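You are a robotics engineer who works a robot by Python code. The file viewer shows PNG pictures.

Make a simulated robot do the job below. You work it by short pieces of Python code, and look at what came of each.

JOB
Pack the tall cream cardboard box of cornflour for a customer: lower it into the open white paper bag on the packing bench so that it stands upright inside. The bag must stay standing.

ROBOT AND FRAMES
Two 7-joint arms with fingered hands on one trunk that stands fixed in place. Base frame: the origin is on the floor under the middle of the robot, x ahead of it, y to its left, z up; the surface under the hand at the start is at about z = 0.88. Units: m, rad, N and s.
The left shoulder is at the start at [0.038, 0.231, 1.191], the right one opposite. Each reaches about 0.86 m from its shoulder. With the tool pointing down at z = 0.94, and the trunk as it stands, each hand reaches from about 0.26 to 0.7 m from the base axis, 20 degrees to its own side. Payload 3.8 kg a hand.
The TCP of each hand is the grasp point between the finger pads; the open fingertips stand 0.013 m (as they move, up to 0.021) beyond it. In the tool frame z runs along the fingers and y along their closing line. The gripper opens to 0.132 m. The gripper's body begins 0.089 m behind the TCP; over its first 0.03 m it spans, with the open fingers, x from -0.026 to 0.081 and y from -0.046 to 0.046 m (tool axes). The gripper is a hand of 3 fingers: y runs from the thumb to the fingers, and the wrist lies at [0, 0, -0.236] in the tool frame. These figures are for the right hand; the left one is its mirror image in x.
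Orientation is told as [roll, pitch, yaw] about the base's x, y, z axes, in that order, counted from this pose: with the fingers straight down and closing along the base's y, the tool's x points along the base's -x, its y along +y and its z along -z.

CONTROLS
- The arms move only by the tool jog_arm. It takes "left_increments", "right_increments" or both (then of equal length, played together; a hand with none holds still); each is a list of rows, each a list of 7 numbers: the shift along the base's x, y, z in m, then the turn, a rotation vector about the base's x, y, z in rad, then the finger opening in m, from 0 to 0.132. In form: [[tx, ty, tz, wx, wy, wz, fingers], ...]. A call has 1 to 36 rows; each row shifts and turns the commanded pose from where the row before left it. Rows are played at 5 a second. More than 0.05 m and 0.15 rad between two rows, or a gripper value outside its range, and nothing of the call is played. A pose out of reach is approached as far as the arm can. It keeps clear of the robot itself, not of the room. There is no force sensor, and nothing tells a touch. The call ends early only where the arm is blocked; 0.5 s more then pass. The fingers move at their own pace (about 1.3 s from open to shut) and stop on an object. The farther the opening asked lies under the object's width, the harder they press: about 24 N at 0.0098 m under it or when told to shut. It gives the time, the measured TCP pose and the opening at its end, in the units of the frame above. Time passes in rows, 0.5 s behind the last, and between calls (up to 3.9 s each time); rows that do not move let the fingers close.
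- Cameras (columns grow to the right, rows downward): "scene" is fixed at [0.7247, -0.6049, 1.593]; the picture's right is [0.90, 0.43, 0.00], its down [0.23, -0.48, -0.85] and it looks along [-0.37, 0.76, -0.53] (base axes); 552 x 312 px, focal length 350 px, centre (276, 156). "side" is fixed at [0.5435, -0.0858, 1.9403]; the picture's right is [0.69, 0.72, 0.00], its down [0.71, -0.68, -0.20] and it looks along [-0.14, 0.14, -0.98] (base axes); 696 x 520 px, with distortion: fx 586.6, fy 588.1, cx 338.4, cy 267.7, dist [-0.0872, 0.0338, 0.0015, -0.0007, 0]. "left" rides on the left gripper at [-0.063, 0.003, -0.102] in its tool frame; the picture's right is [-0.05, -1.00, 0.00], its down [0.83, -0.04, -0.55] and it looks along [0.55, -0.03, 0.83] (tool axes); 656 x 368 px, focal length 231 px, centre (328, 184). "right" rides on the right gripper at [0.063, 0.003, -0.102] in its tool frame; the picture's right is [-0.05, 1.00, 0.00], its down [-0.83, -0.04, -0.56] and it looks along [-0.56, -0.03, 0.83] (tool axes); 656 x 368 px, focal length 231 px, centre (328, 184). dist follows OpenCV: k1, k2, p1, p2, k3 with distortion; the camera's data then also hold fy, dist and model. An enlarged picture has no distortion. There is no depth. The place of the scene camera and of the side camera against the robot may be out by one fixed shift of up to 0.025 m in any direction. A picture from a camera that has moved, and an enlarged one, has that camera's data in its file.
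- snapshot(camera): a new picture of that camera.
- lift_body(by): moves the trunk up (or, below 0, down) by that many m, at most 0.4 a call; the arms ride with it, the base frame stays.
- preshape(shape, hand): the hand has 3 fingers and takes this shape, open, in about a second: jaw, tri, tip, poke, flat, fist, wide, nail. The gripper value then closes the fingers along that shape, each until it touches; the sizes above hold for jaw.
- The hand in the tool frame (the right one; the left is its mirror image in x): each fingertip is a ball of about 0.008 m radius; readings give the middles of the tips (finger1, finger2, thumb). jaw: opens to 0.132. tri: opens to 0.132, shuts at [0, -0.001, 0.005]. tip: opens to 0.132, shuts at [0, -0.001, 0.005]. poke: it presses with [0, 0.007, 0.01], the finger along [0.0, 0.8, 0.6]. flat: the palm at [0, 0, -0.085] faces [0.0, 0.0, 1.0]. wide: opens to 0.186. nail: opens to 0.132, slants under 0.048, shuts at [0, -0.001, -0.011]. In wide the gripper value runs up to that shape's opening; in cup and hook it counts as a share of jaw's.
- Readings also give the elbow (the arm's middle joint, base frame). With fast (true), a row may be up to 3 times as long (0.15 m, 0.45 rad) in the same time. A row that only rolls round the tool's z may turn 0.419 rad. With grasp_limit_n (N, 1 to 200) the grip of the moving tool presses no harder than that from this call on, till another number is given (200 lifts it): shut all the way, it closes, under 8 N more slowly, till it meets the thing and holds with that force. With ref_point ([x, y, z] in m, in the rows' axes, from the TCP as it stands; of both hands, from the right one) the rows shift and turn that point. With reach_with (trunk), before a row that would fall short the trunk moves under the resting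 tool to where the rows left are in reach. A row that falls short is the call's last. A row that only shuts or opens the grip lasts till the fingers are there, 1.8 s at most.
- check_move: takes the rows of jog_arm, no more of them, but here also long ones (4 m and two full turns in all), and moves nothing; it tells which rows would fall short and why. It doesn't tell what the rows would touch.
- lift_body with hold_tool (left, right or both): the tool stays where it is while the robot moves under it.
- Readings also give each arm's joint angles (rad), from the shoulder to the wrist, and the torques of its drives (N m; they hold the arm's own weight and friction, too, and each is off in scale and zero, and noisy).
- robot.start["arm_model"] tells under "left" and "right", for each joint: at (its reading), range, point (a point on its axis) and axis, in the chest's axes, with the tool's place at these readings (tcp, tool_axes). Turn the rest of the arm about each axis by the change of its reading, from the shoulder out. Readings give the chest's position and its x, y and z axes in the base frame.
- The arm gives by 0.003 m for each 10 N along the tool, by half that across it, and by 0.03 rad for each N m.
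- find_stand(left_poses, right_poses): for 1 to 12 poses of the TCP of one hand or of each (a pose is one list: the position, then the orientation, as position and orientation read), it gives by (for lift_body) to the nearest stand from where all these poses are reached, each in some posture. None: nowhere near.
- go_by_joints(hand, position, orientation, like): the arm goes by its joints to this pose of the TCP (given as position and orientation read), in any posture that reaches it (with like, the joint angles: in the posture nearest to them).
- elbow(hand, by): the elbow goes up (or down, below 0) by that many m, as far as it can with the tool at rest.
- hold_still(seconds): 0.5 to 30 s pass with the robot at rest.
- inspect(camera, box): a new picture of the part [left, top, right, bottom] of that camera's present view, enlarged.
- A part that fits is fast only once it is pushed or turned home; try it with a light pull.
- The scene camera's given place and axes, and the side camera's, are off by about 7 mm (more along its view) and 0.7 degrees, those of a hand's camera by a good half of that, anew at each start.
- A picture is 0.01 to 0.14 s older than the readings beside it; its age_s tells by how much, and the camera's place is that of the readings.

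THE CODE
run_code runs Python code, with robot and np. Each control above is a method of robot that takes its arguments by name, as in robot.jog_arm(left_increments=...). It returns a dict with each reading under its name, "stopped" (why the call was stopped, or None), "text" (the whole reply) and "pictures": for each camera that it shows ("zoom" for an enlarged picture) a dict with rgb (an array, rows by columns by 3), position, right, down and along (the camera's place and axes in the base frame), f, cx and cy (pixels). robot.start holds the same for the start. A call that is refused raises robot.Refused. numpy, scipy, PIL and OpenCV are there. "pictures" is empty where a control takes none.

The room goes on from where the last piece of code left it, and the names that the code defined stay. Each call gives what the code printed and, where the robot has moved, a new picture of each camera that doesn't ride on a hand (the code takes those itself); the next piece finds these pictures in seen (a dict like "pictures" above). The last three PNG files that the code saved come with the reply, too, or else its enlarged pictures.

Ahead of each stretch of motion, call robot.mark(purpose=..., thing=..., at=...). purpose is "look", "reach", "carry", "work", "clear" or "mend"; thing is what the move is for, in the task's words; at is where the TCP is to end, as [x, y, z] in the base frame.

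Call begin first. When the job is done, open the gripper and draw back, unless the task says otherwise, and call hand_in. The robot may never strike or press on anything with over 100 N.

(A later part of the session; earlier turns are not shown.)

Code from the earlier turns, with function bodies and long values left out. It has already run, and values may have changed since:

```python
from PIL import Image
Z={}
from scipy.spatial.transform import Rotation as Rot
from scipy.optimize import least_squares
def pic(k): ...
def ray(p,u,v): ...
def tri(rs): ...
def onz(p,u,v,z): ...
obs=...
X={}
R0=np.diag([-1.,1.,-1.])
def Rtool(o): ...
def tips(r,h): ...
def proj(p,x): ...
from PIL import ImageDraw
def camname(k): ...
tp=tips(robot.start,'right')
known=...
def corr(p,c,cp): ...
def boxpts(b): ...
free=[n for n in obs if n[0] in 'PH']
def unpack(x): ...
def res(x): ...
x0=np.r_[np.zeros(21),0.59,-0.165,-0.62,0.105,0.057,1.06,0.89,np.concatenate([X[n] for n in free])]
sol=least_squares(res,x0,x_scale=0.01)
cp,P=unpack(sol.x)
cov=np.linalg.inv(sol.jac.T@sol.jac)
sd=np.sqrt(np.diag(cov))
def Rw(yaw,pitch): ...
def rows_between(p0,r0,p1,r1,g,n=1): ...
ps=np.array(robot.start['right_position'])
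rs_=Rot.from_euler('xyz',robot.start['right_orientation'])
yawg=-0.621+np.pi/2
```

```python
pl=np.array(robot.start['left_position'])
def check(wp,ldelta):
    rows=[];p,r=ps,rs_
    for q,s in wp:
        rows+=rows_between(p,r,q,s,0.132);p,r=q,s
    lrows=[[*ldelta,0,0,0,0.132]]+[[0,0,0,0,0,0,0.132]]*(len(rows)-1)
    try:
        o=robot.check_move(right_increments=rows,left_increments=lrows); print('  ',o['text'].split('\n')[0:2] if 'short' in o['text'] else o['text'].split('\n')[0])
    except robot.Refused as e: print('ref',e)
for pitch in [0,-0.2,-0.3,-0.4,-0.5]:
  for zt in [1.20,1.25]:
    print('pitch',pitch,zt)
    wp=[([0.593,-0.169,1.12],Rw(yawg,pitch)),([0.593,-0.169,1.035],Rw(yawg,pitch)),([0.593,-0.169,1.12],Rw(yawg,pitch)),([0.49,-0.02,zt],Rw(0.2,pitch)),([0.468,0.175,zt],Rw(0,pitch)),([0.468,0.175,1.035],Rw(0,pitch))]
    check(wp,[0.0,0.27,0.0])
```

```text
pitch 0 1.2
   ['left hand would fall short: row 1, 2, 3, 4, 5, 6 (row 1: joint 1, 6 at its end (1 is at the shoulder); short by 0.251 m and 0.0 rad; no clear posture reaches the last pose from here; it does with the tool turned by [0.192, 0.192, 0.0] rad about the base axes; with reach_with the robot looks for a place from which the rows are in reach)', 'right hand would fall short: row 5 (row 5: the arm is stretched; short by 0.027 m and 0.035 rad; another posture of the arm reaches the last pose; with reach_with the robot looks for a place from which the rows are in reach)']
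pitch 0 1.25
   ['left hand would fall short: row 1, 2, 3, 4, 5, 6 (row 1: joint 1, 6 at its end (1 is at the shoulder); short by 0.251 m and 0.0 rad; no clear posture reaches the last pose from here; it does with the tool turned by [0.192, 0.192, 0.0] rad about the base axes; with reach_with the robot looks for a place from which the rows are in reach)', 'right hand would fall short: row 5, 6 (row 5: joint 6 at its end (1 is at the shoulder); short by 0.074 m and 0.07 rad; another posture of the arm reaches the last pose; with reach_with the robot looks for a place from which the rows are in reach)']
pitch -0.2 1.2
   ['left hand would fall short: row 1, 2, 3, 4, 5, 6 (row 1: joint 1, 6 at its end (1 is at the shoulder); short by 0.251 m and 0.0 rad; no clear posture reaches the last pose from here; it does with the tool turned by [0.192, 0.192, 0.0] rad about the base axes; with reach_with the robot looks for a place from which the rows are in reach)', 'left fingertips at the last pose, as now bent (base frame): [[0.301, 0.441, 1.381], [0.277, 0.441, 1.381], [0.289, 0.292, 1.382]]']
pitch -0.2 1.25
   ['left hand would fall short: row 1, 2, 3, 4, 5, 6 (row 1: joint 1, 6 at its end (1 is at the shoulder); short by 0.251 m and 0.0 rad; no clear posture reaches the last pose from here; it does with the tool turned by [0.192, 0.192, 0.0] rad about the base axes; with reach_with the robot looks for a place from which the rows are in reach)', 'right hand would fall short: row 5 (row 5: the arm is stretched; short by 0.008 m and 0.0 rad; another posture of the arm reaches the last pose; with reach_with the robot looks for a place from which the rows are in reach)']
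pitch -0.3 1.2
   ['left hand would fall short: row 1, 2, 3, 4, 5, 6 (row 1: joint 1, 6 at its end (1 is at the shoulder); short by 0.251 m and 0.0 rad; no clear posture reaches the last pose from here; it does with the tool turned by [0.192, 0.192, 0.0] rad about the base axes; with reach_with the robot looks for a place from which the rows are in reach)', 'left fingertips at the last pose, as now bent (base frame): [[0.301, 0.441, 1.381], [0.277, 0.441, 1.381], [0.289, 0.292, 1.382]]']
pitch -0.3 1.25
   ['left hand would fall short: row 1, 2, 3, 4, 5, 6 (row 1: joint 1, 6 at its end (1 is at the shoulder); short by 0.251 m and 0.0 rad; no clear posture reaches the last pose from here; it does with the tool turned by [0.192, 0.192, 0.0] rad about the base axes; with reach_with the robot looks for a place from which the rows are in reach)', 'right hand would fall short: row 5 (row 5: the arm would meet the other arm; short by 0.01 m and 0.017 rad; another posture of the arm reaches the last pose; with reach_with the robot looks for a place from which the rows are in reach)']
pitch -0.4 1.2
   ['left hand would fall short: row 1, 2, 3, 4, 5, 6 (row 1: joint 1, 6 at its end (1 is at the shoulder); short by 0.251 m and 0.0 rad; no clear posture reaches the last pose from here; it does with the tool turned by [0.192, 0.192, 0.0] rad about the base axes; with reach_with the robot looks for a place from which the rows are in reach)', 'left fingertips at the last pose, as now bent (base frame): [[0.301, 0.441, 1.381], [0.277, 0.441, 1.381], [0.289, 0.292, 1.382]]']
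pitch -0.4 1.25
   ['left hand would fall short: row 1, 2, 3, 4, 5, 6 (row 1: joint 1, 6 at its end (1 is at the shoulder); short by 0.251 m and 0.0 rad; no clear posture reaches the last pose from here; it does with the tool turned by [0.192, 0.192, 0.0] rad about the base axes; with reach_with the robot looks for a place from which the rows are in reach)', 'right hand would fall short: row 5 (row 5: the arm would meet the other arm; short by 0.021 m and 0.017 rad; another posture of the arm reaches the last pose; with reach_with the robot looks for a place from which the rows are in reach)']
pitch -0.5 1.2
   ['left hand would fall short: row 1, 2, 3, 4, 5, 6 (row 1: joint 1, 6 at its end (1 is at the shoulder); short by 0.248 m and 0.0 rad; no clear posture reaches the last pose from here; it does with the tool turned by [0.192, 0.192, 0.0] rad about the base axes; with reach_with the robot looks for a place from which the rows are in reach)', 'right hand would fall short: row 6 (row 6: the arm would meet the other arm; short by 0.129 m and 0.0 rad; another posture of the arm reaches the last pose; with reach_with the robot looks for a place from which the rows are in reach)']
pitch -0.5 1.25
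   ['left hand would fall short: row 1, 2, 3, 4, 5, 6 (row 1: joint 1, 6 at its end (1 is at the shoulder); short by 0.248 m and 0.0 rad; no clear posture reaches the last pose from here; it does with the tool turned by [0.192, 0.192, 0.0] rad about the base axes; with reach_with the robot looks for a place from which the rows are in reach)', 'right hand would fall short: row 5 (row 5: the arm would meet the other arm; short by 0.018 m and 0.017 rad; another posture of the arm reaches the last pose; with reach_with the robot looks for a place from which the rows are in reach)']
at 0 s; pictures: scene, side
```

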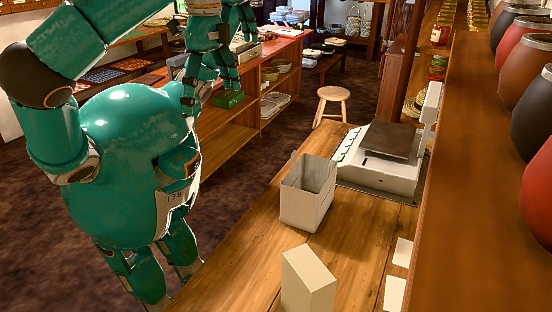

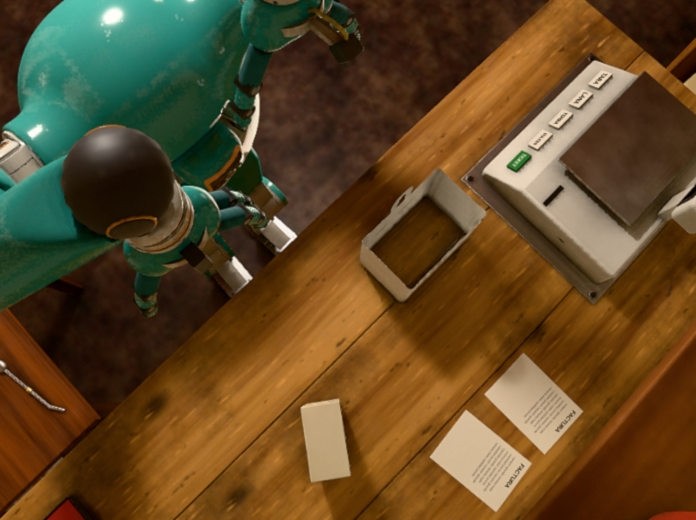

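```python
def check(wp,ldelta,lw=(0,0,0)):
    rows=[];p,r=ps,rs_
    for q,s in wp:
        rows+=rows_between(p,r,q,s,0.132);p,r=q,s
    lrows=[[*ldelta,*lw,0.132]]+[[0,0,0,0,0,0,0.132]]*(len(rows)-1)
    try:
        o=robot.check_move(right_increments=rows,left_increments=lrows); print('  ',[l[:150] for l in o['text'].split('\n') if 'fingertips' not in l])
    except robot.Refused as e: print('ref',e)
for ld in [[0,0.28,-0.2],[0.0,0.3,-0.25]]:
 for pitch in [-0.2,-0.3,-0.4]:
  for zt in [1.22,1.25,1.27]:
    print(ld,'pitch',pitch,zt)
    wp=[([0.593,-0.169,1.12],Rw(yawg,pitch)),([0.593,-0.169,1.035],Rw(yawg,pitch)),([0.593,-0.169,1.12],Rw(yawg,pitch)),([0.49,-0.02,zt],Rw(0.2,pitch)),([0.468,0.175,zt],Rw(0,pitch)),([0.468,0.175,1.035],Rw(0,pitch))]
    check(wp,ld)
```

```text
[0, 0.28, -0.2] pitch -0.2 1.22
   ['every row is in reach']
[0, 0.28, -0.2] pitch -0.2 1.25
   ['right hand would fall short: row 5 (row 5: the arm is stretched; short by 0.008 m and 0.0 rad; another posture of the arm reaches the last pose; with ']
[0, 0.28, -0.2] pitch -0.2 1.27
   ['right hand would fall short: row 5 (row 5: the arm is stretched; short by 0.024 m and 0.017 rad; another posture of the arm reaches the last pose; wit']
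[0, 0.28, -0.2] pitch -0.3 1.22
   ['every row is in reach']
[0, 0.28, -0.2] pitch -0.3 1.25
   ['every row is in reach']
[0, 0.28, -0.2] pitch -0.3 1.27
   ['every row is in reach']
[0, 0.28, -0.2] pitch -0.4 1.22
   ['every row is in reach']
[0, 0.28, -0.2] pitch -0.4 1.25
   ['every row is in reach']
[0, 0.28, -0.2] pitch -0.4 1.27
   ['every row is in reach']
[0.0, 0.3, -0.25] pitch -0.2 1.22
   ['every row is in reach']
[0.0, 0.3, -0.25] pitch -0.2 1.25
   ['right hand would fall short: row 5 (row 5: the arm is stretched; short by 0.007 m and 0.0 rad; another posture of the arm reaches the last pose; with ']
[0.0, 0.3, -0.25] pitch -0.2 1.27
   ['right hand would fall short: row 5 (row 5: the arm is stretched; short by 0.023 m and 0.017 rad; another posture of the arm reaches the last pose; wit']
[0.0, 0.3, -0.25] pitch -0.3 1.22
   ['every row is in reach']
[0.0, 0.3, -0.25] pitch -0.3 1.25
   ['every row is in reach']
[0.0, 0.3, -0.25] pitch -0.3 1.27
   ['every row is in reach']
[0.0, 0.3, -0.25] pitch -0.4 1.22
   ['every row is in reach']
[0.0, 0.3, -0.25] pitch -0.4 1.25
   ['every row is in reach']
[0.0, 0.3, -0.25] pitch -0.4 1.27
   ['every row is in reach']
at 0 s; pictures: scene, side
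```

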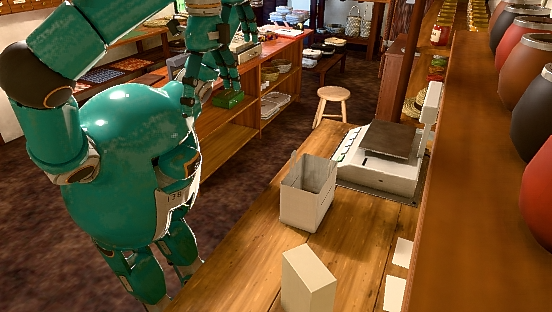

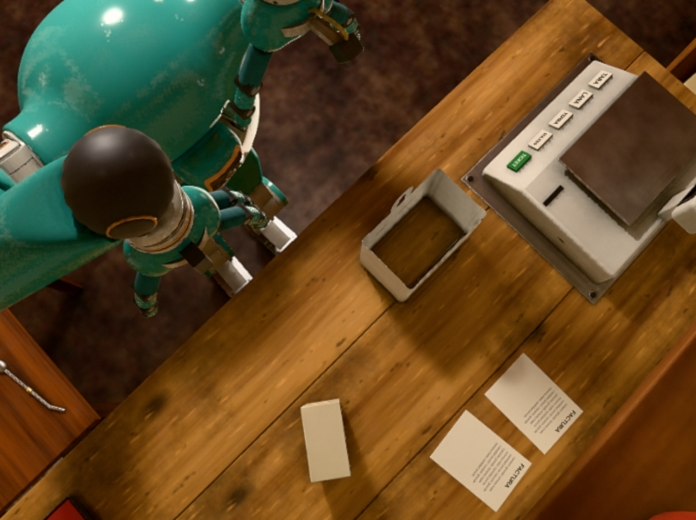

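```python
from scipy.spatial.transform import Slerp
def ease(n):
    t=np.linspace(0,1,n+1); return t*t*(3-2*t)
def bez(cs,t):
    cs=[np.array(c,float) for c in cs]
    while len(cs)>1: cs=[a+(b-a)*t for a,b in zip(cs[:-1],cs[1:])]
    return cs[0]
def curve(cs,n):
    T=np.linspace(0,1,400); Pp=np.array([bez(cs,t) for t in T]); s=np.r_[0,np.cumsum(np.linalg.norm(np.diff(Pp,axis=0),axis=1))]
    e=ease(n)*s[-1]
    return np.array([np.interp(e,s,Pp[:,i]) for i in range(3)]).T
def mkrows(Pp,r0,r1,g,fr=None):
    n=len(Pp)-1; fr=ease(n) if fr is None else fr
    Rs=Slerp([0,1],Rot.concatenate([r0,r1]))(np.clip(fr,0,1))
    gs=g if hasattr(g,'__len__') else [g]*n
    return [list(map(float,[*(Pp[i+1]-Pp[i]),*(Rs[i+1]*Rs[i].inv()).as_rotvec(),gs[i]])) for i in range(n)]
def show(o,h='right'):
    print('stopped',o['stopped'],'t',o['t'])
    for k in ['position','orientation','width','fingertips','joint angles','joint torques','elbow']: print(' ',h,k,o[h+'_'+k])
PITCH=-0.3
Rg=Rw(yawg,PITCH); zt_=(Rg.as_matrix()@R0)[:,2]
G=np.array([0.5934,-0.1686,1.033]); pre=G-0.075*zt_
n=15
rr=mkrows(curve([ps,pre-0.13*zt_,pre],n),rs_,Rg,0.132)
lr=mkrows(curve([pl,pl+[0,0.10,-0.13],pl+[0,0.28,-0.2]],n),Rot.identity(),Rot.identity(),0.132)
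print(np.abs(np.array(rr)).max(0).round(3),np.abs(np.array(lr)).max(0).round(3))
c=robot.check_move(right_increments=rr,left_increments=lr); print(c['text'])
if 'every row' in c['text']:
    robot.mark(purpose='reach',thing='box of cornflour',at=[float(v) for v in pre])
    o=robot.jog_arm(right_increments=rr,left_increments=lr); show(o); show(o,'left'); print(o['chest position'])
    cmd_p,cmd_r=pre.copy(),Rg
    Z['right1']=robot.snapshot(camera='right')
    p=pic('right1'); im=Image.fromarray(p['rgb']).resize((1312,736),Image.LANCZOS); d=ImageDraw.Draw(im)
    q=corr(p,'right',cp)
    for n_ in 'ABCD':
        u,v=proj(q,P[n_])*2; print(n_,round(u),round(v)); d.ellipse([u-3,v-3,u+3,v+3],outline='red')
    im.save('right1.png')
```

```text
[0.025 0.012 0.026 0.014 0.028 0.094 0.132] [0.    0.029 0.021 0.    0.    0.    0.132]
every row is in reach
left fingertips at the last pose, as now bent (base frame): [[0.301, 0.451, 1.181], [0.277, 0.45, 1.181], [0.289, 0.301, 1.182]]
right fingertips at the last pose, as now bent (base frame): [[0.514, -0.152, 1.096], [0.527, -0.133, 1.103], [0.642, -0.23, 1.101]]
stopped None t 3.4
  right position [0.5804, -0.1866, 1.1044]
  right orientation [-0.007, -0.302, 0.954]
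  right width 0.1318
  right fingertips [[0.0116, 0.0738, 0.0049], [-0.0118, 0.0743, 0.005], [-0.0002, -0.075, 0.0034]]
  right joint angles [2.016, 1.138, -1.426, 1.401, -1.187, 1.405, 1.33]
  right joint torques [15.29, 2.78, 5.61, -1.39, 0.14, -0.11, 0.04]
  right elbow [0.2972, -0.4138, 1.2828]
stopped None t 3.4
  left position [0.2883, 0.3773, 1.1861]
  left orientation [-0.001, 0.001, -0.002]
  left width 0.1315
  left fingertips [[-0.0128, 0.0738, 0.0046], [0.0114, 0.0739, 0.0052], [0.0008, -0.0751, 0.0047]]
  left joint angles [2.555, 1.93, -1.623, 2.065, -0.977, 2.002, -0.822]
  left joint torques [3.98, -6.47, 4.66, -0.71, -0.1, -0.08, 0.0]
  left elbow [0.0788, 0.5372, 1.2799]
[0.0049, -0.0001, 1.1571]
A 823 226
B 790 348
C 532 359
D 486 242
at 3 s; pictures: scene, side, right1.png
```

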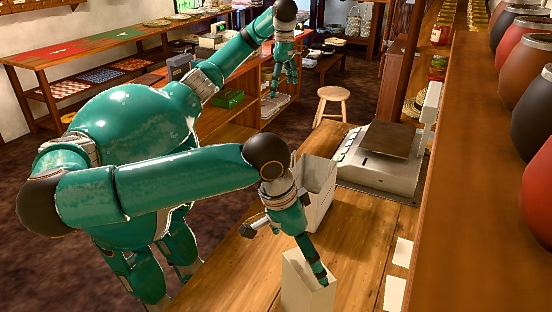

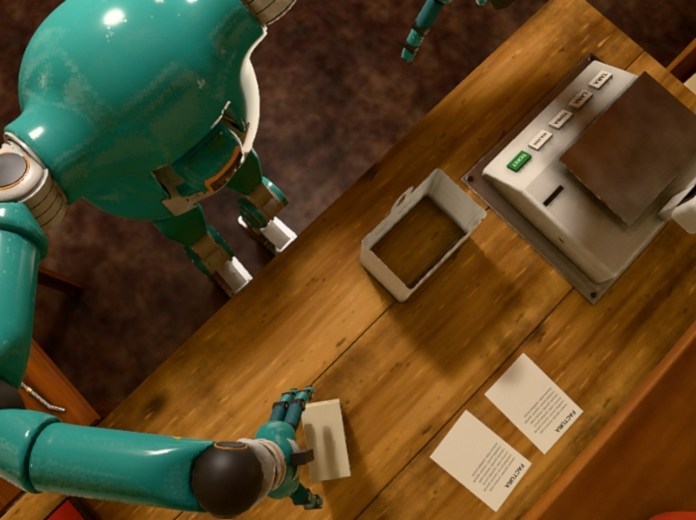

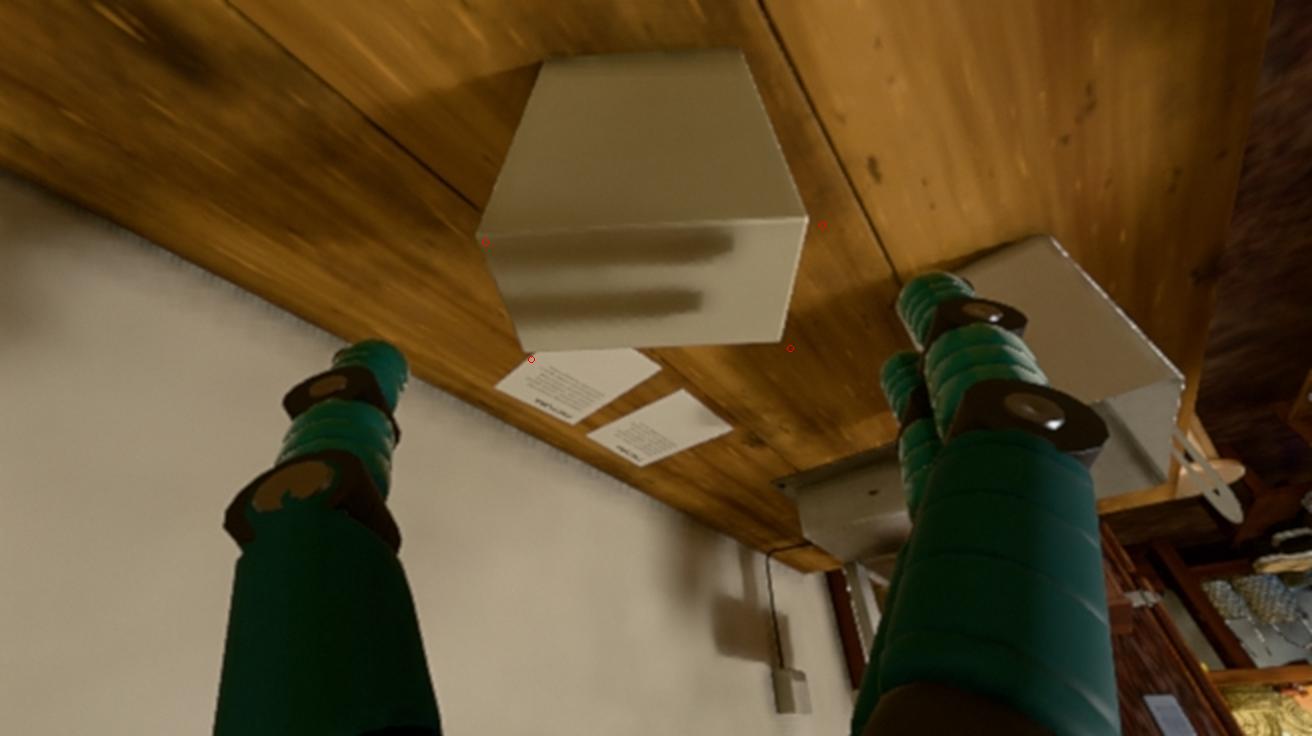

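```python
Z['r_box1']=robot.inspect(camera='right',box=[220,15,420,190])
Z['side_h1']=robot.inspect(camera='side',box=[250,375,390,520])
Z['r_bag1']=robot.inspect(camera='right',box=[470,105,640,275])
for k in ['r_box1','side_h1','r_bag1']:
    p=pic(k); im=Image.fromarray(p['rgb']); im=im.resize((im.width*2,im.height*2),Image.LANCZOS); d=ImageDraw.Draw(im)
    q=corr(p,camname(k),cp)
    for t in tips(o,'right'):
        u,v=proj(q,t)*2; print(k,t.round(4),round(u),round(v)); d.ellipse([u-3,v-3,u+3,v+3],outline='red')
    im.save(k+'.png')
o_pre=o
```

```text
r_box1 [ 0.5148 -0.1517  1.0958] 1299 566
r_box1 [ 0.5273 -0.1331  1.1026] 1251 727
r_box1 [ 0.6422 -0.2291  1.1017] 109 713
side_h1 [ 0.5148 -0.1517  1.0958] 520 137
side_h1 [ 0.5273 -0.1331  1.1026] 628 118
side_h1 [ 0.6422 -0.2291  1.1017] 681 907
r_bag1 [ 0.5148 -0.1517  1.0958] 519 193
r_bag1 [ 0.5273 -0.1331  1.1026] 470 358
r_bag1 [ 0.6422 -0.2291  1.1017] -705 345
at 3 s; pictures: r_box1.png, side_h1.png, r_bag1.png
```

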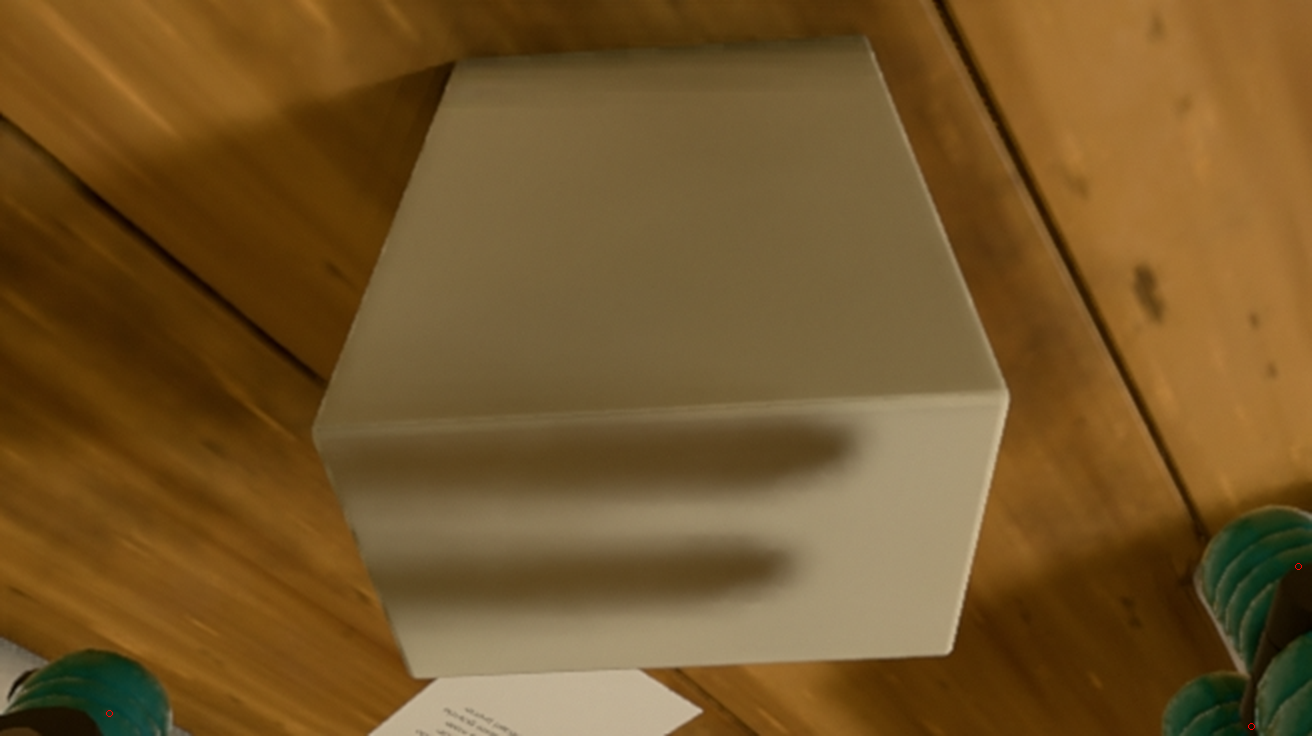

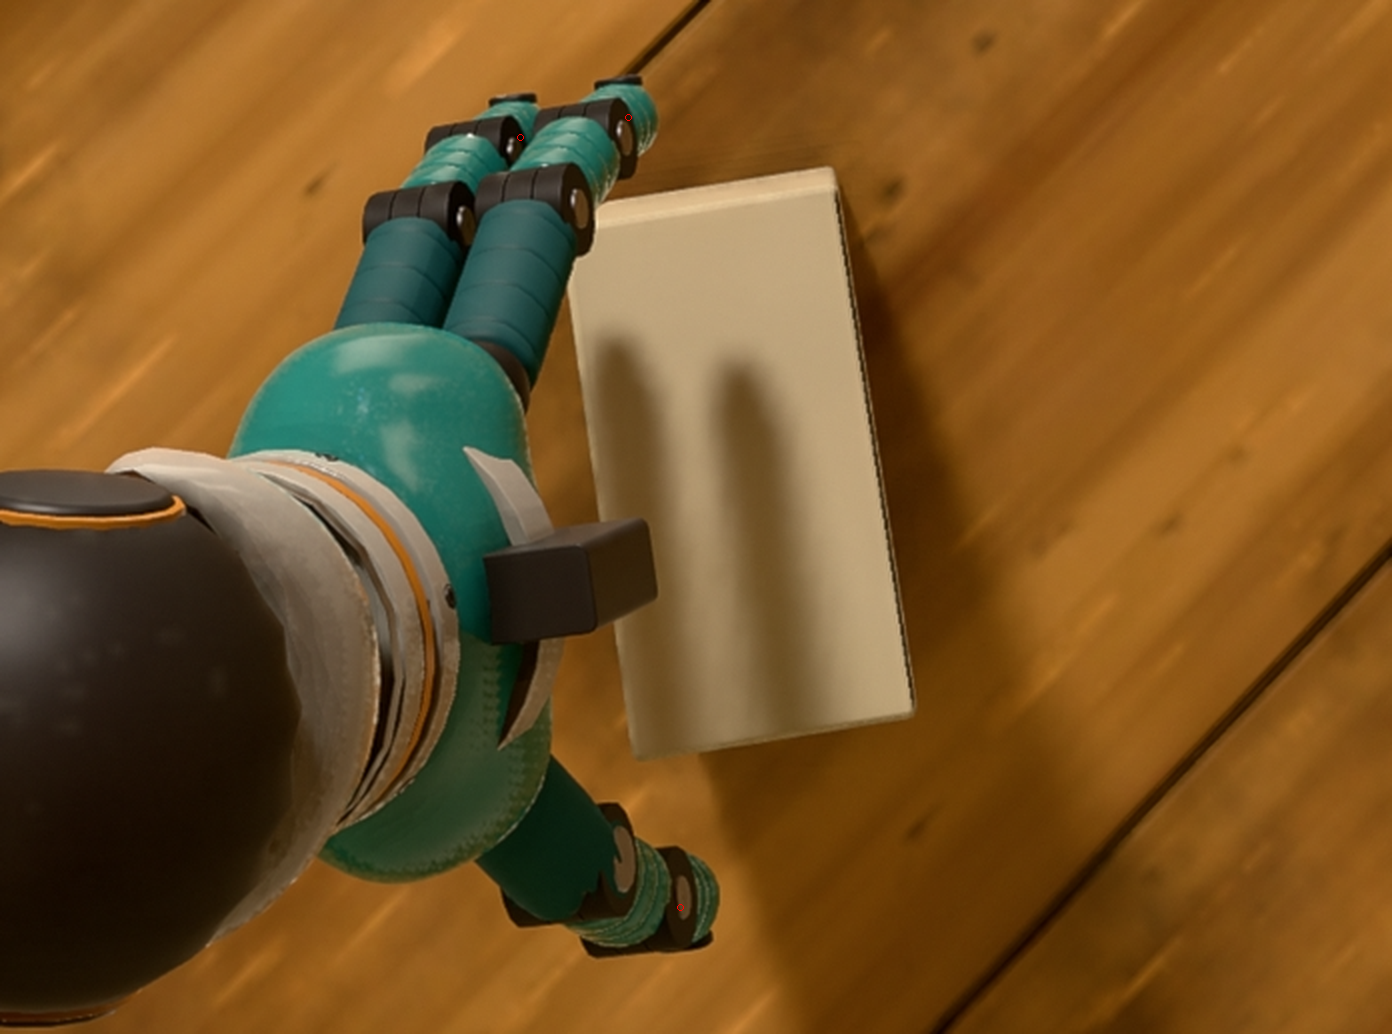

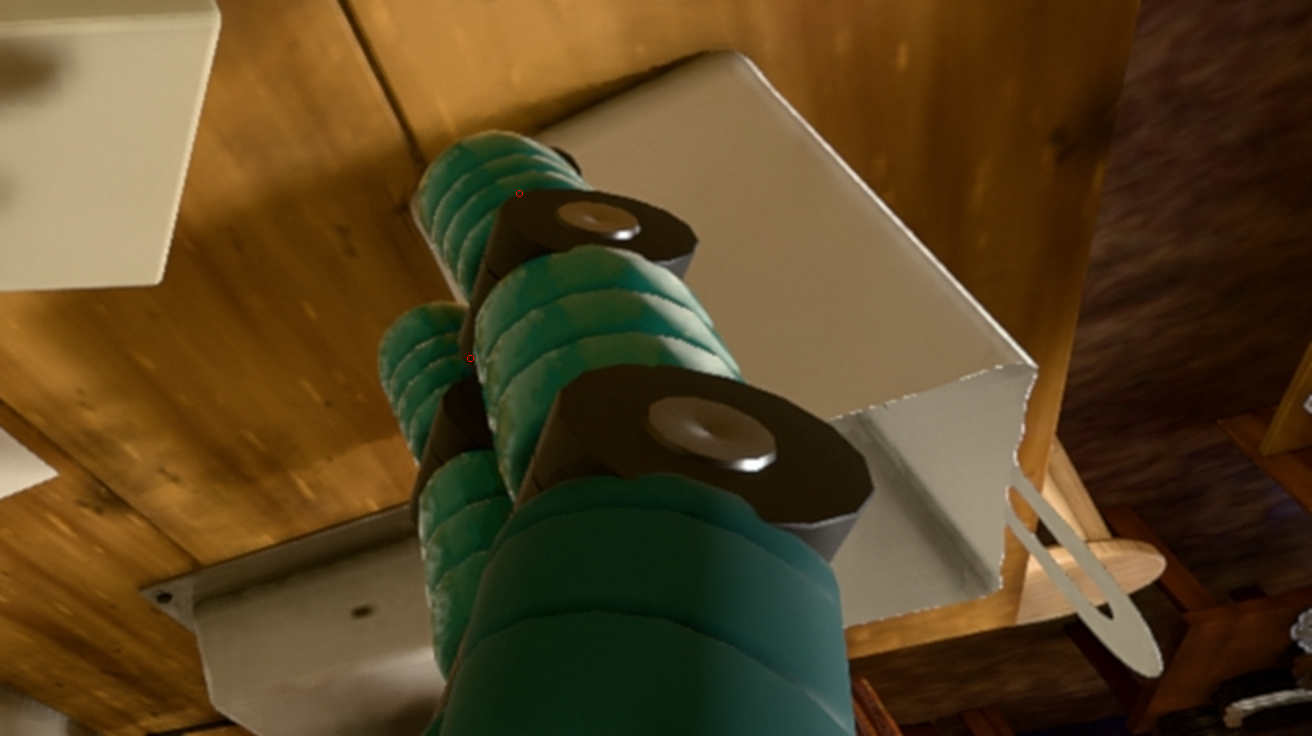

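```python
obs['A'].append(('r_box1',1010,394,2)); obs['B'].append(('r_box1',952,656,2)); obs['C'].append(('r_box1',412,679,2)); obs['D'].append(('r_box1',312,436,2))
obs['A0'].append(('r_box1',868,35,2)); obs['D0']=[('r_box1',457,60,2)]
obs['P1'].append(('r_bag1',1036,366,2)); obs['P2'].append(('r_bag1',1001,590,2)); obs['P10'].append(('r_bag1',735,50,2)); obs['H1'].append(('r_bag1',1157,675,2))
t1=tips(o_pre,'right')
known+= [(t1[0],'side_h1',516,134,2,0.0015),(t1[1],'side_h1',621,116,2,0.0015),(t1[2],'side_h1',682,900,2,0.0015),
         (t1[0],'r_bag1',500,205,2,0.0012),(t1[1],'r_bag1',445,365,2,0.0012),(t1[2],'r_box1',92,727,2,0.0012)]
sol=least_squares(res,sol.x,x_scale=0.01)
cp,P=unpack(sol.x)
cov=np.linalg.inv(sol.jac.T@sol.jac); sd=np.sqrt(np.diag(cov))
print('cost',sol.cost,len(sol.fun)); print(sol.x[:21].round(4)); print('box',sol.x[21:28].round(4),sd[21:28].round(4))
for n in free: print(n,P[n].round(4))
print(sol.fun.round(1))
```

```text
cost 13.797858713447962 138
[ 0.0078 -0.0126  0.0054  0.0039 -0.0049  0.0026  0.0065 -0.0027 -0.0024
 -0.0026  0.0027 -0.0016 -0.002  -0.0003 -0.0088  0.0032 -0.0023 -0.0016
  0.0081 -0.0011  0.0061]
box [ 0.5951 -0.1691 -0.6239  0.108   0.0582  1.0511  0.882 ] [0.0006 0.0006 0.0041 0.0005 0.0004 0.0012 0.0019]
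P1 [0.4147 0.0883 1.0244]
P2 [0.4148 0.268  1.0228]
P3 [0.524  0.2696 1.0216]
P4 [0.5251 0.0879 1.0243]
P10 [0.4159 0.0873 0.8851]
P40 [0.5232 0.0878 0.8815]
H1 [0.4132 0.1933 1.0763]
[ 0.6 -1.1  0.4  0.8 -1.   0.5  0.8 -0.3 -0.3 -0.5  0.5 -0.3 -0.2 -0.
 -1.1  1.1 -0.8 -0.5  1.6 -0.2  1.2  0.2  0.2 -0.5 -0.3 -0.1 -1.  -0.5
  0.1  0.8 -0.2 -0.4  0.   0.1 -0.6  0.5 -0.3  0.2 -0.6 -0.2  0.2  0.2
 -0.4 -0.2  0.1  0.4  0.7  0.3 -0.1  0.7  0.3  0.2 -0.1 -0.3 -0.8  0.7
  0.5 -0.6  0.2 -0.2 -0.4 -0.2  0.7 -0.2  0.5 -0.3  0.1  0.2  0.1  0.1
  0.2  0.2  0.3 -0.3  0.   0.3 -0.2  0.4  0.2 -0.3 -0.1  0.4  0.4  0.3
 -0.2 -0.3 -0.1 -0.3  0.4  0.3 -0.3 -0.2 -0.1 -0.2 -0.1 -0.6  0.3  0.2
 -0.3  0.3  0.2 -0.  -0.3 -0.1  0.1  0.2  0.2  0.2 -0.7  0.1  0.2 -0.3
  0.3 -0.1 -0.3  0.   1.   0.2 -0.1 -0.2  0.1 -0.3 -0.4 -0.5 -0.2 -0.3
  0.   0.   0.3 -0.2 -0.5 -0.1  0.  -0.5  1.   0.   0.2 -0.3]
at 3 s; pictures: none, as the robot has not moved
```

```python
G=np.array([0.5948,-0.1694,1.028]); Rg=Rw(-0.6239+np.pi/2,PITCH)
robot.mark(purpose='reach',thing='box of cornflour',at=[float(v) for v in G])
rr=mkrows(curve([cmd_p,G],6),cmd_r,Rg,0.132)
rr.append([0,0,0,0,0,0,0.09])
rr.append([0,0,0,0,0,0,0.09])
o=robot.jog_arm(right_increments=rr); show(o)
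cmd_p,cmd_r=G.copy(),Rg
o_grasp=o
Z['right2']=robot.snapshot(camera='right')
Image.fromarray(pic('right2')['rgb']).resize((1312,736),Image.LANCZOS).save('right2.png')
Z['scene_g']=robot.inspect(camera='scene',box=[240,200,380,312])
Image.fromarray(pic('scene_g')['rgb']).resize((1104,624),Image.LANCZOS).save('scene_g.png')
```

```text
stopped None t 6.7
  right position [0.5957, -0.1711, 1.0287]
  right orientation [0.0, -0.299, 0.951]
  right width 0.0871
  right fingertips [[0.012, 0.0519, 0.0048], [-0.011, 0.0532, 0.0051], [0.0003, -0.054, 0.0048]]
  right joint angles [1.899, 1.08, -1.454, 1.419, -1.257, 1.267, 1.349]
  right joint torques [16.1, 3.22, 5.22, -1.37, 0.1, -0.07, 0.03]
  right elbow [0.3155, -0.4074, 1.2527]
at 7 s; pictures: scene, side, right2.png, scene_g.png
```

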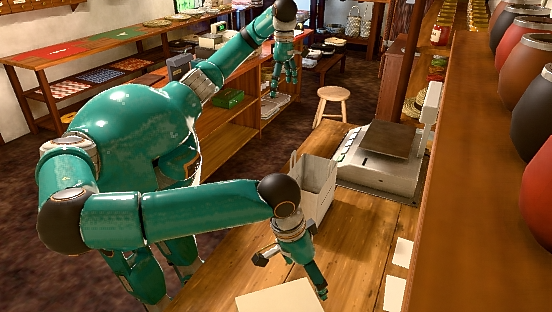

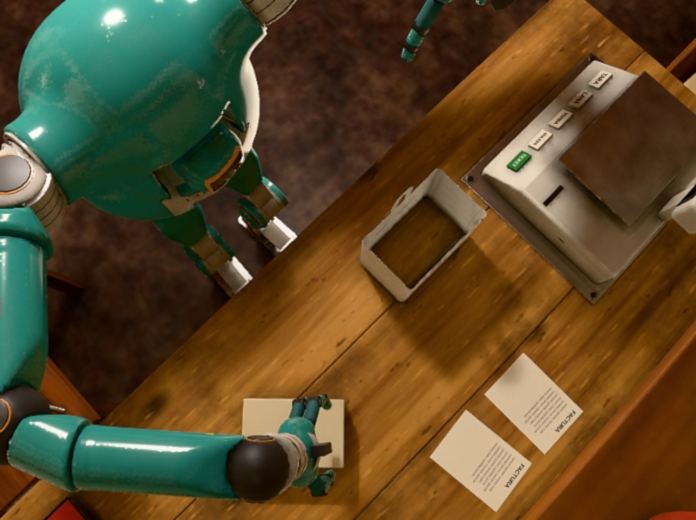

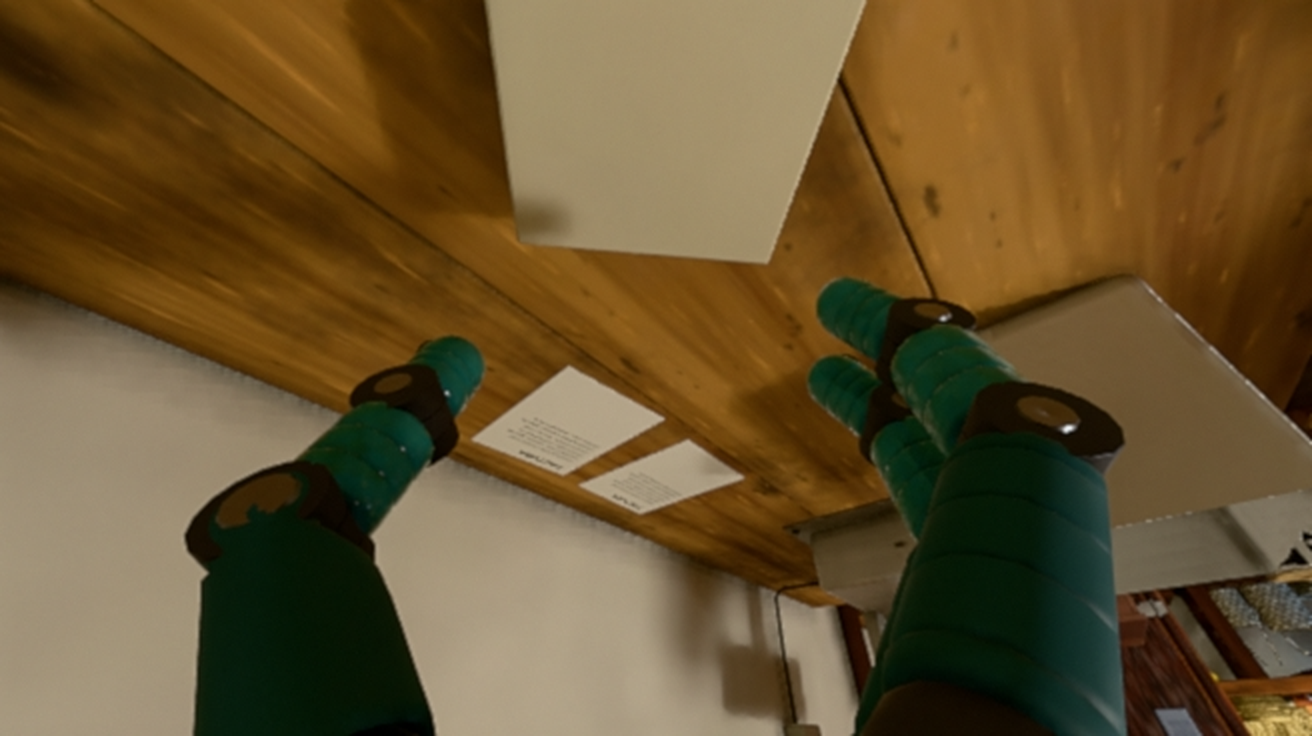

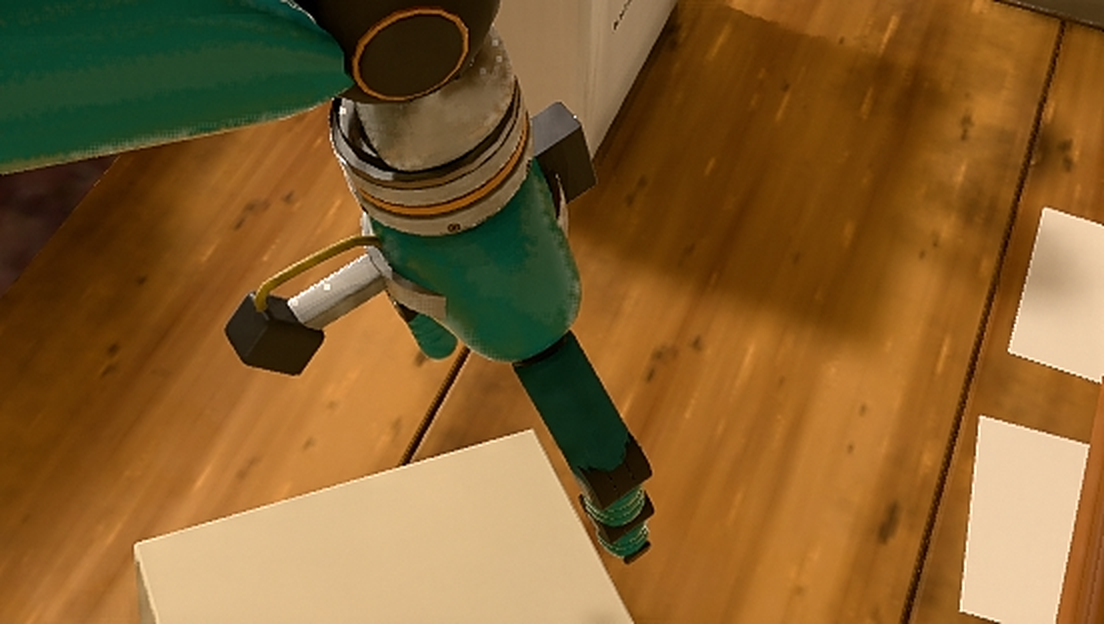

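```python
print(o['text'])
Z['side_l']=robot.inspect(camera='side',box=[225,380,365,490])
Z['r_l']=robot.inspect(camera='right',box=[220,0,460,150])
Z['scene_l']=robot.inspect(camera='scene',box=[225,255,335,312])
for k in ['side_l','r_l','scene_l']:
    p=pic(k); im=Image.fromarray(p['rgb']); im=im.resize((im.width*2,im.height*2),Image.LANCZOS); im.save(k+'.png')
```

```text
t: 6.7
left_position: [0.2882, 0.3771, 1.1862]
left_orientation: [-0.001, 0.001, -0.002]
left_width: 0.1315
left_shape: jaw
left_fingertips: [[-0.0128, 0.0738, 0.0046], [0.0114, 0.0739, 0.0052], [0.0008, -0.0751, 0.0047]]
left_joint angles: [2.555, 1.93, -1.621, 2.065, -0.977, 2.002, -0.82]
left_joint torques: [4.19, -6.71, 4.32, -1.07, -0.08, -0.15, -0.02]
left_elbow: [0.0806, 0.5378, 1.2834]
right_position: [0.5957, -0.1711, 1.0287]
right_orientation: [0.0, -0.299, 0.951]
right_width: 0.0871
right_shape: jaw
right_fingertips: [[0.012, 0.0519, 0.0048], [-0.011, 0.0532, 0.0051], [0.0003, -0.054, 0.0048]]
right_joint angles: [1.899, 1.08, -1.454, 1.419, -1.257, 1.267, 1.349]
right_joint torques: [16.1, 3.22, 5.22, -1.37, 0.1, -0.07, 0.03]
right_elbow: [0.3155, -0.4074, 1.2527]
right joints allow a turn about the tool's z of: [1.745, -4.363]
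trunk travel left (down, up): [-0.454, 0.027]
chest position: [0.0048, -0.0001, 1.1571]
chest axes: [[0.9681, 0.0, -0.2507], [0.0, 1.0, 0.0], [0.2507, 0.0, 0.9681]]
at 7 s; pictures: side_l.png, r_l.png, scene_l.png
```

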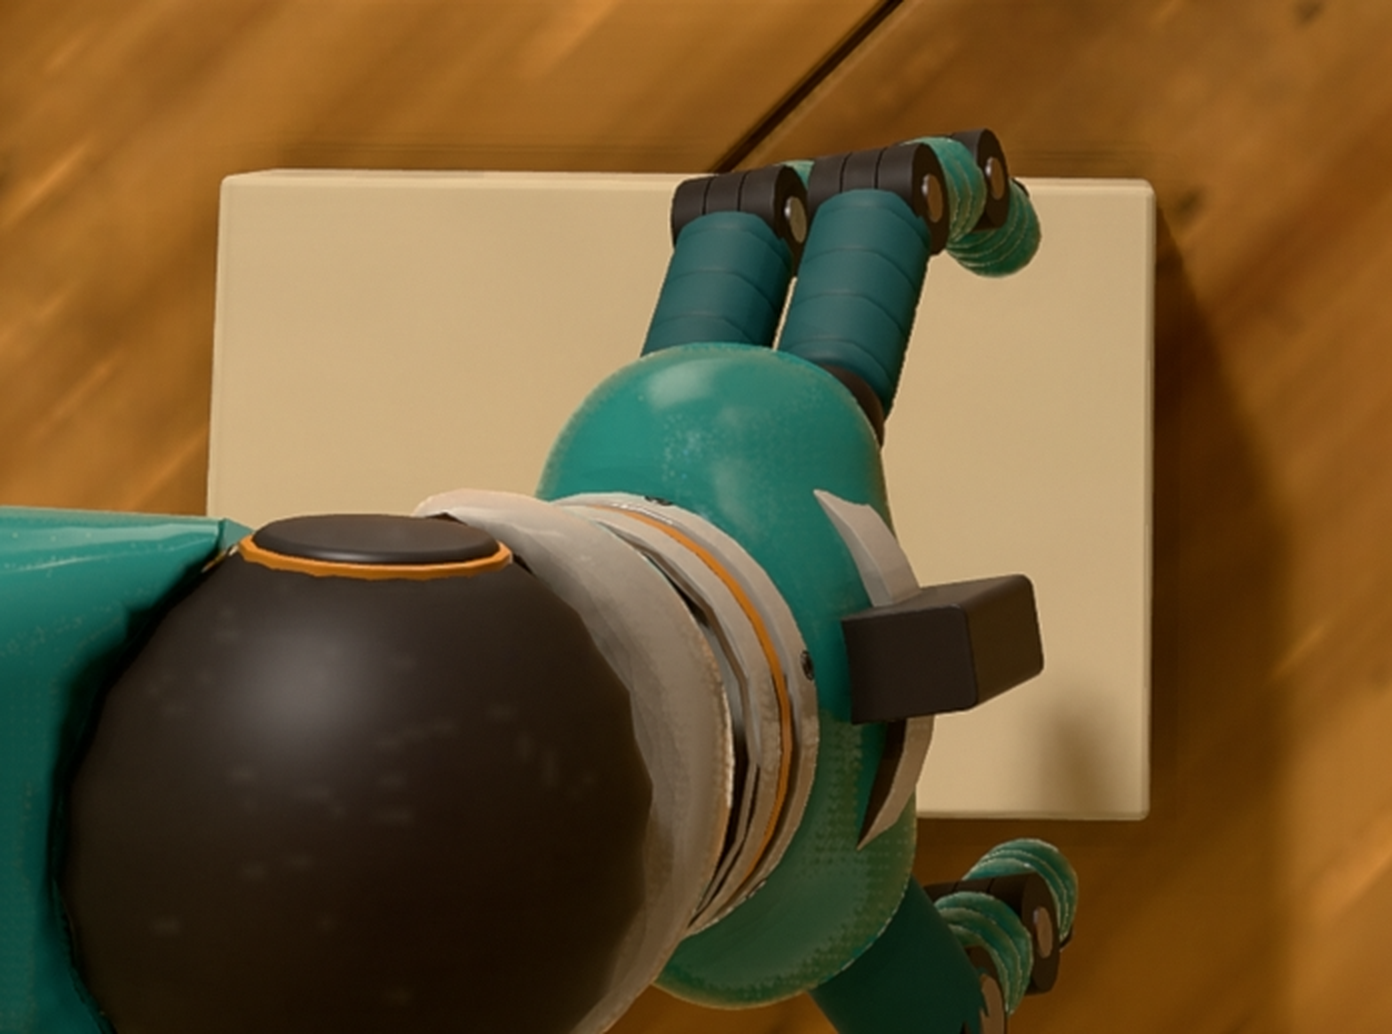

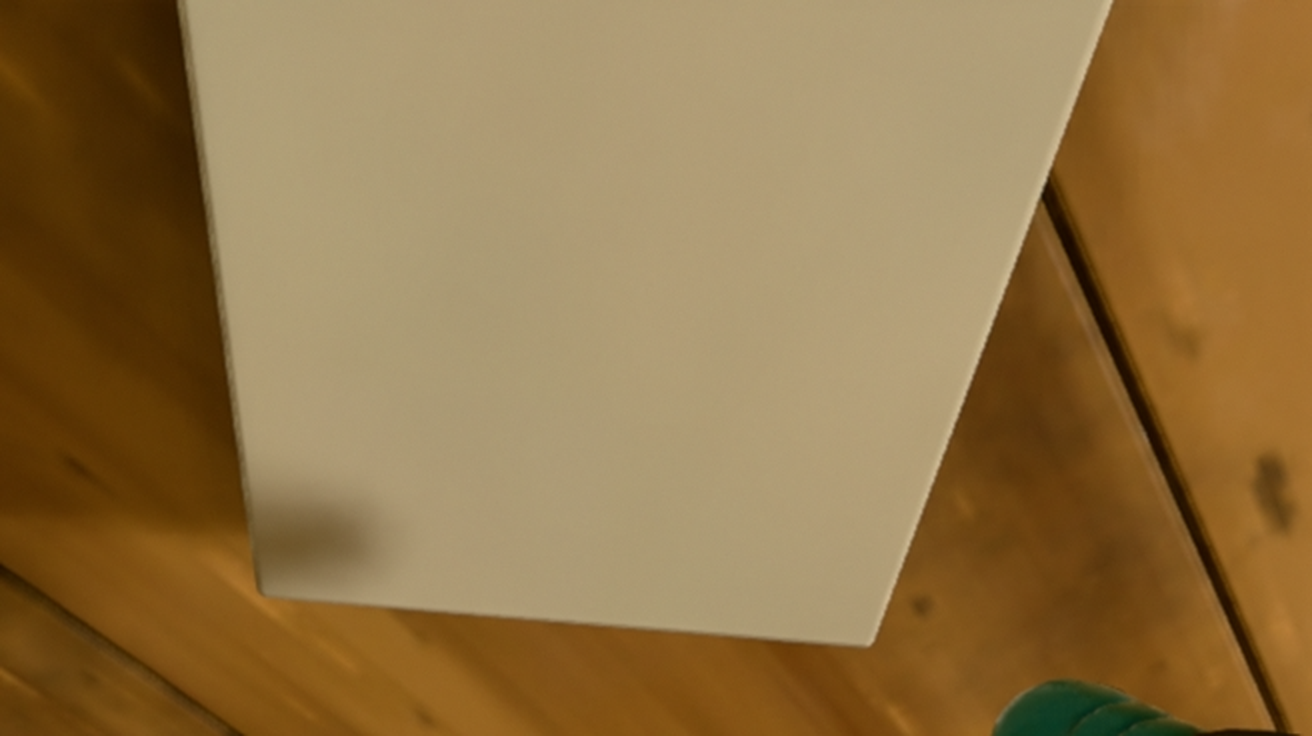

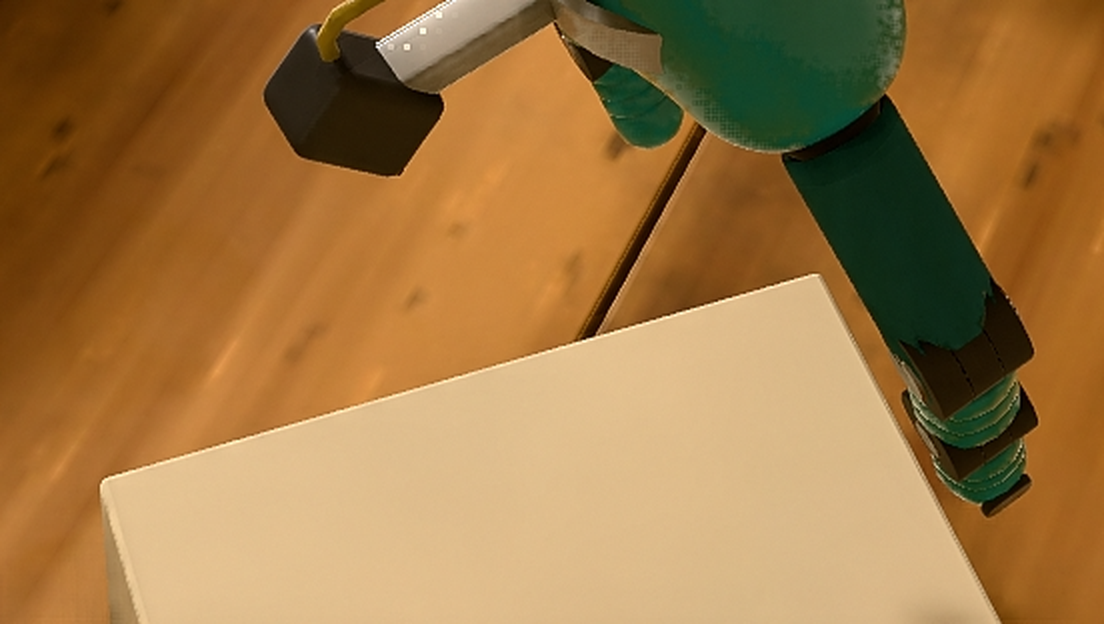

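```python
def C(k): return corr(pic(k),camname(k),cp)
L={}
L['a']=tri([ray(C('side_l'),220/2,178/2),ray(C('scene_l'),100/2,481/2)])
L['b']=tri([ray(C('side_l'),1157/2,180/2),ray(C('scene_l'),820/2,273/2),ray(C('r_l'),873/2,647/2)])
L['c']=tri([ray(C('side_l'),1149/2,820/2),ray(C('r_l'),260/2,596/2)])
for k,v in L.items(): print(k,v[0].round(4),v[1])
for nm,(u,v) in dict(a=(220,178),b=(1157,180),c=(1149,820),a2=(206,508)).items(): print(nm,onz(C('side_l'),u/2,v/2,0.9402).round(4))
for n_ in 'ABCD': print(n_,P[n_].round(4))
Z['scene_e']=robot.inspect(camera='scene',box=[228,275,290,312])
Z['side_e']=robot.inspect(camera='side',box=[232,388,292,440])
for k in ['scene_e','side_e']:
    p=pic(k); a=p['rgb'].astype(float); im=Image.fromarray(p['rgb']); im=im.resize((im.width*2,im.height*2),Image.LANCZOS); im.save(k+'.png')
a=pic('side_box')['rgb'].astype(float)[60:460,200:470].mean(2)
Image.fromarray(np.clip((a-np.median(a[100:300,60:180]))*8+128,0,255).astype('uint8')).resize((675,1000),Image.LANCZOS).save('top_contrast.png')
```

```text
a [ 0.4549 -0.2284  0.9429] [0.0001, 0.0001]
b [ 0.5738 -0.1078  0.9397] [0.0002, 0.0005, 0.0004]
c [ 0.6511 -0.1856  0.9401] [0.0012, 0.0012]
a [ 0.4545 -0.2288  0.9402]
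b [ 0.5739 -0.1077  0.9402]
c [ 0.6518 -0.1865  0.9402]
a2 [ 0.4953 -0.2697  0.9402]
A [ 0.5343 -0.1611  1.0511]
B [ 0.5683 -0.1139  1.0511]
C [ 0.6559 -0.177   1.0511]
D [ 0.622  -0.2242  1.0511]
at 7 s; pictures: scene_e.png, side_e.png, top_contrast.png
```

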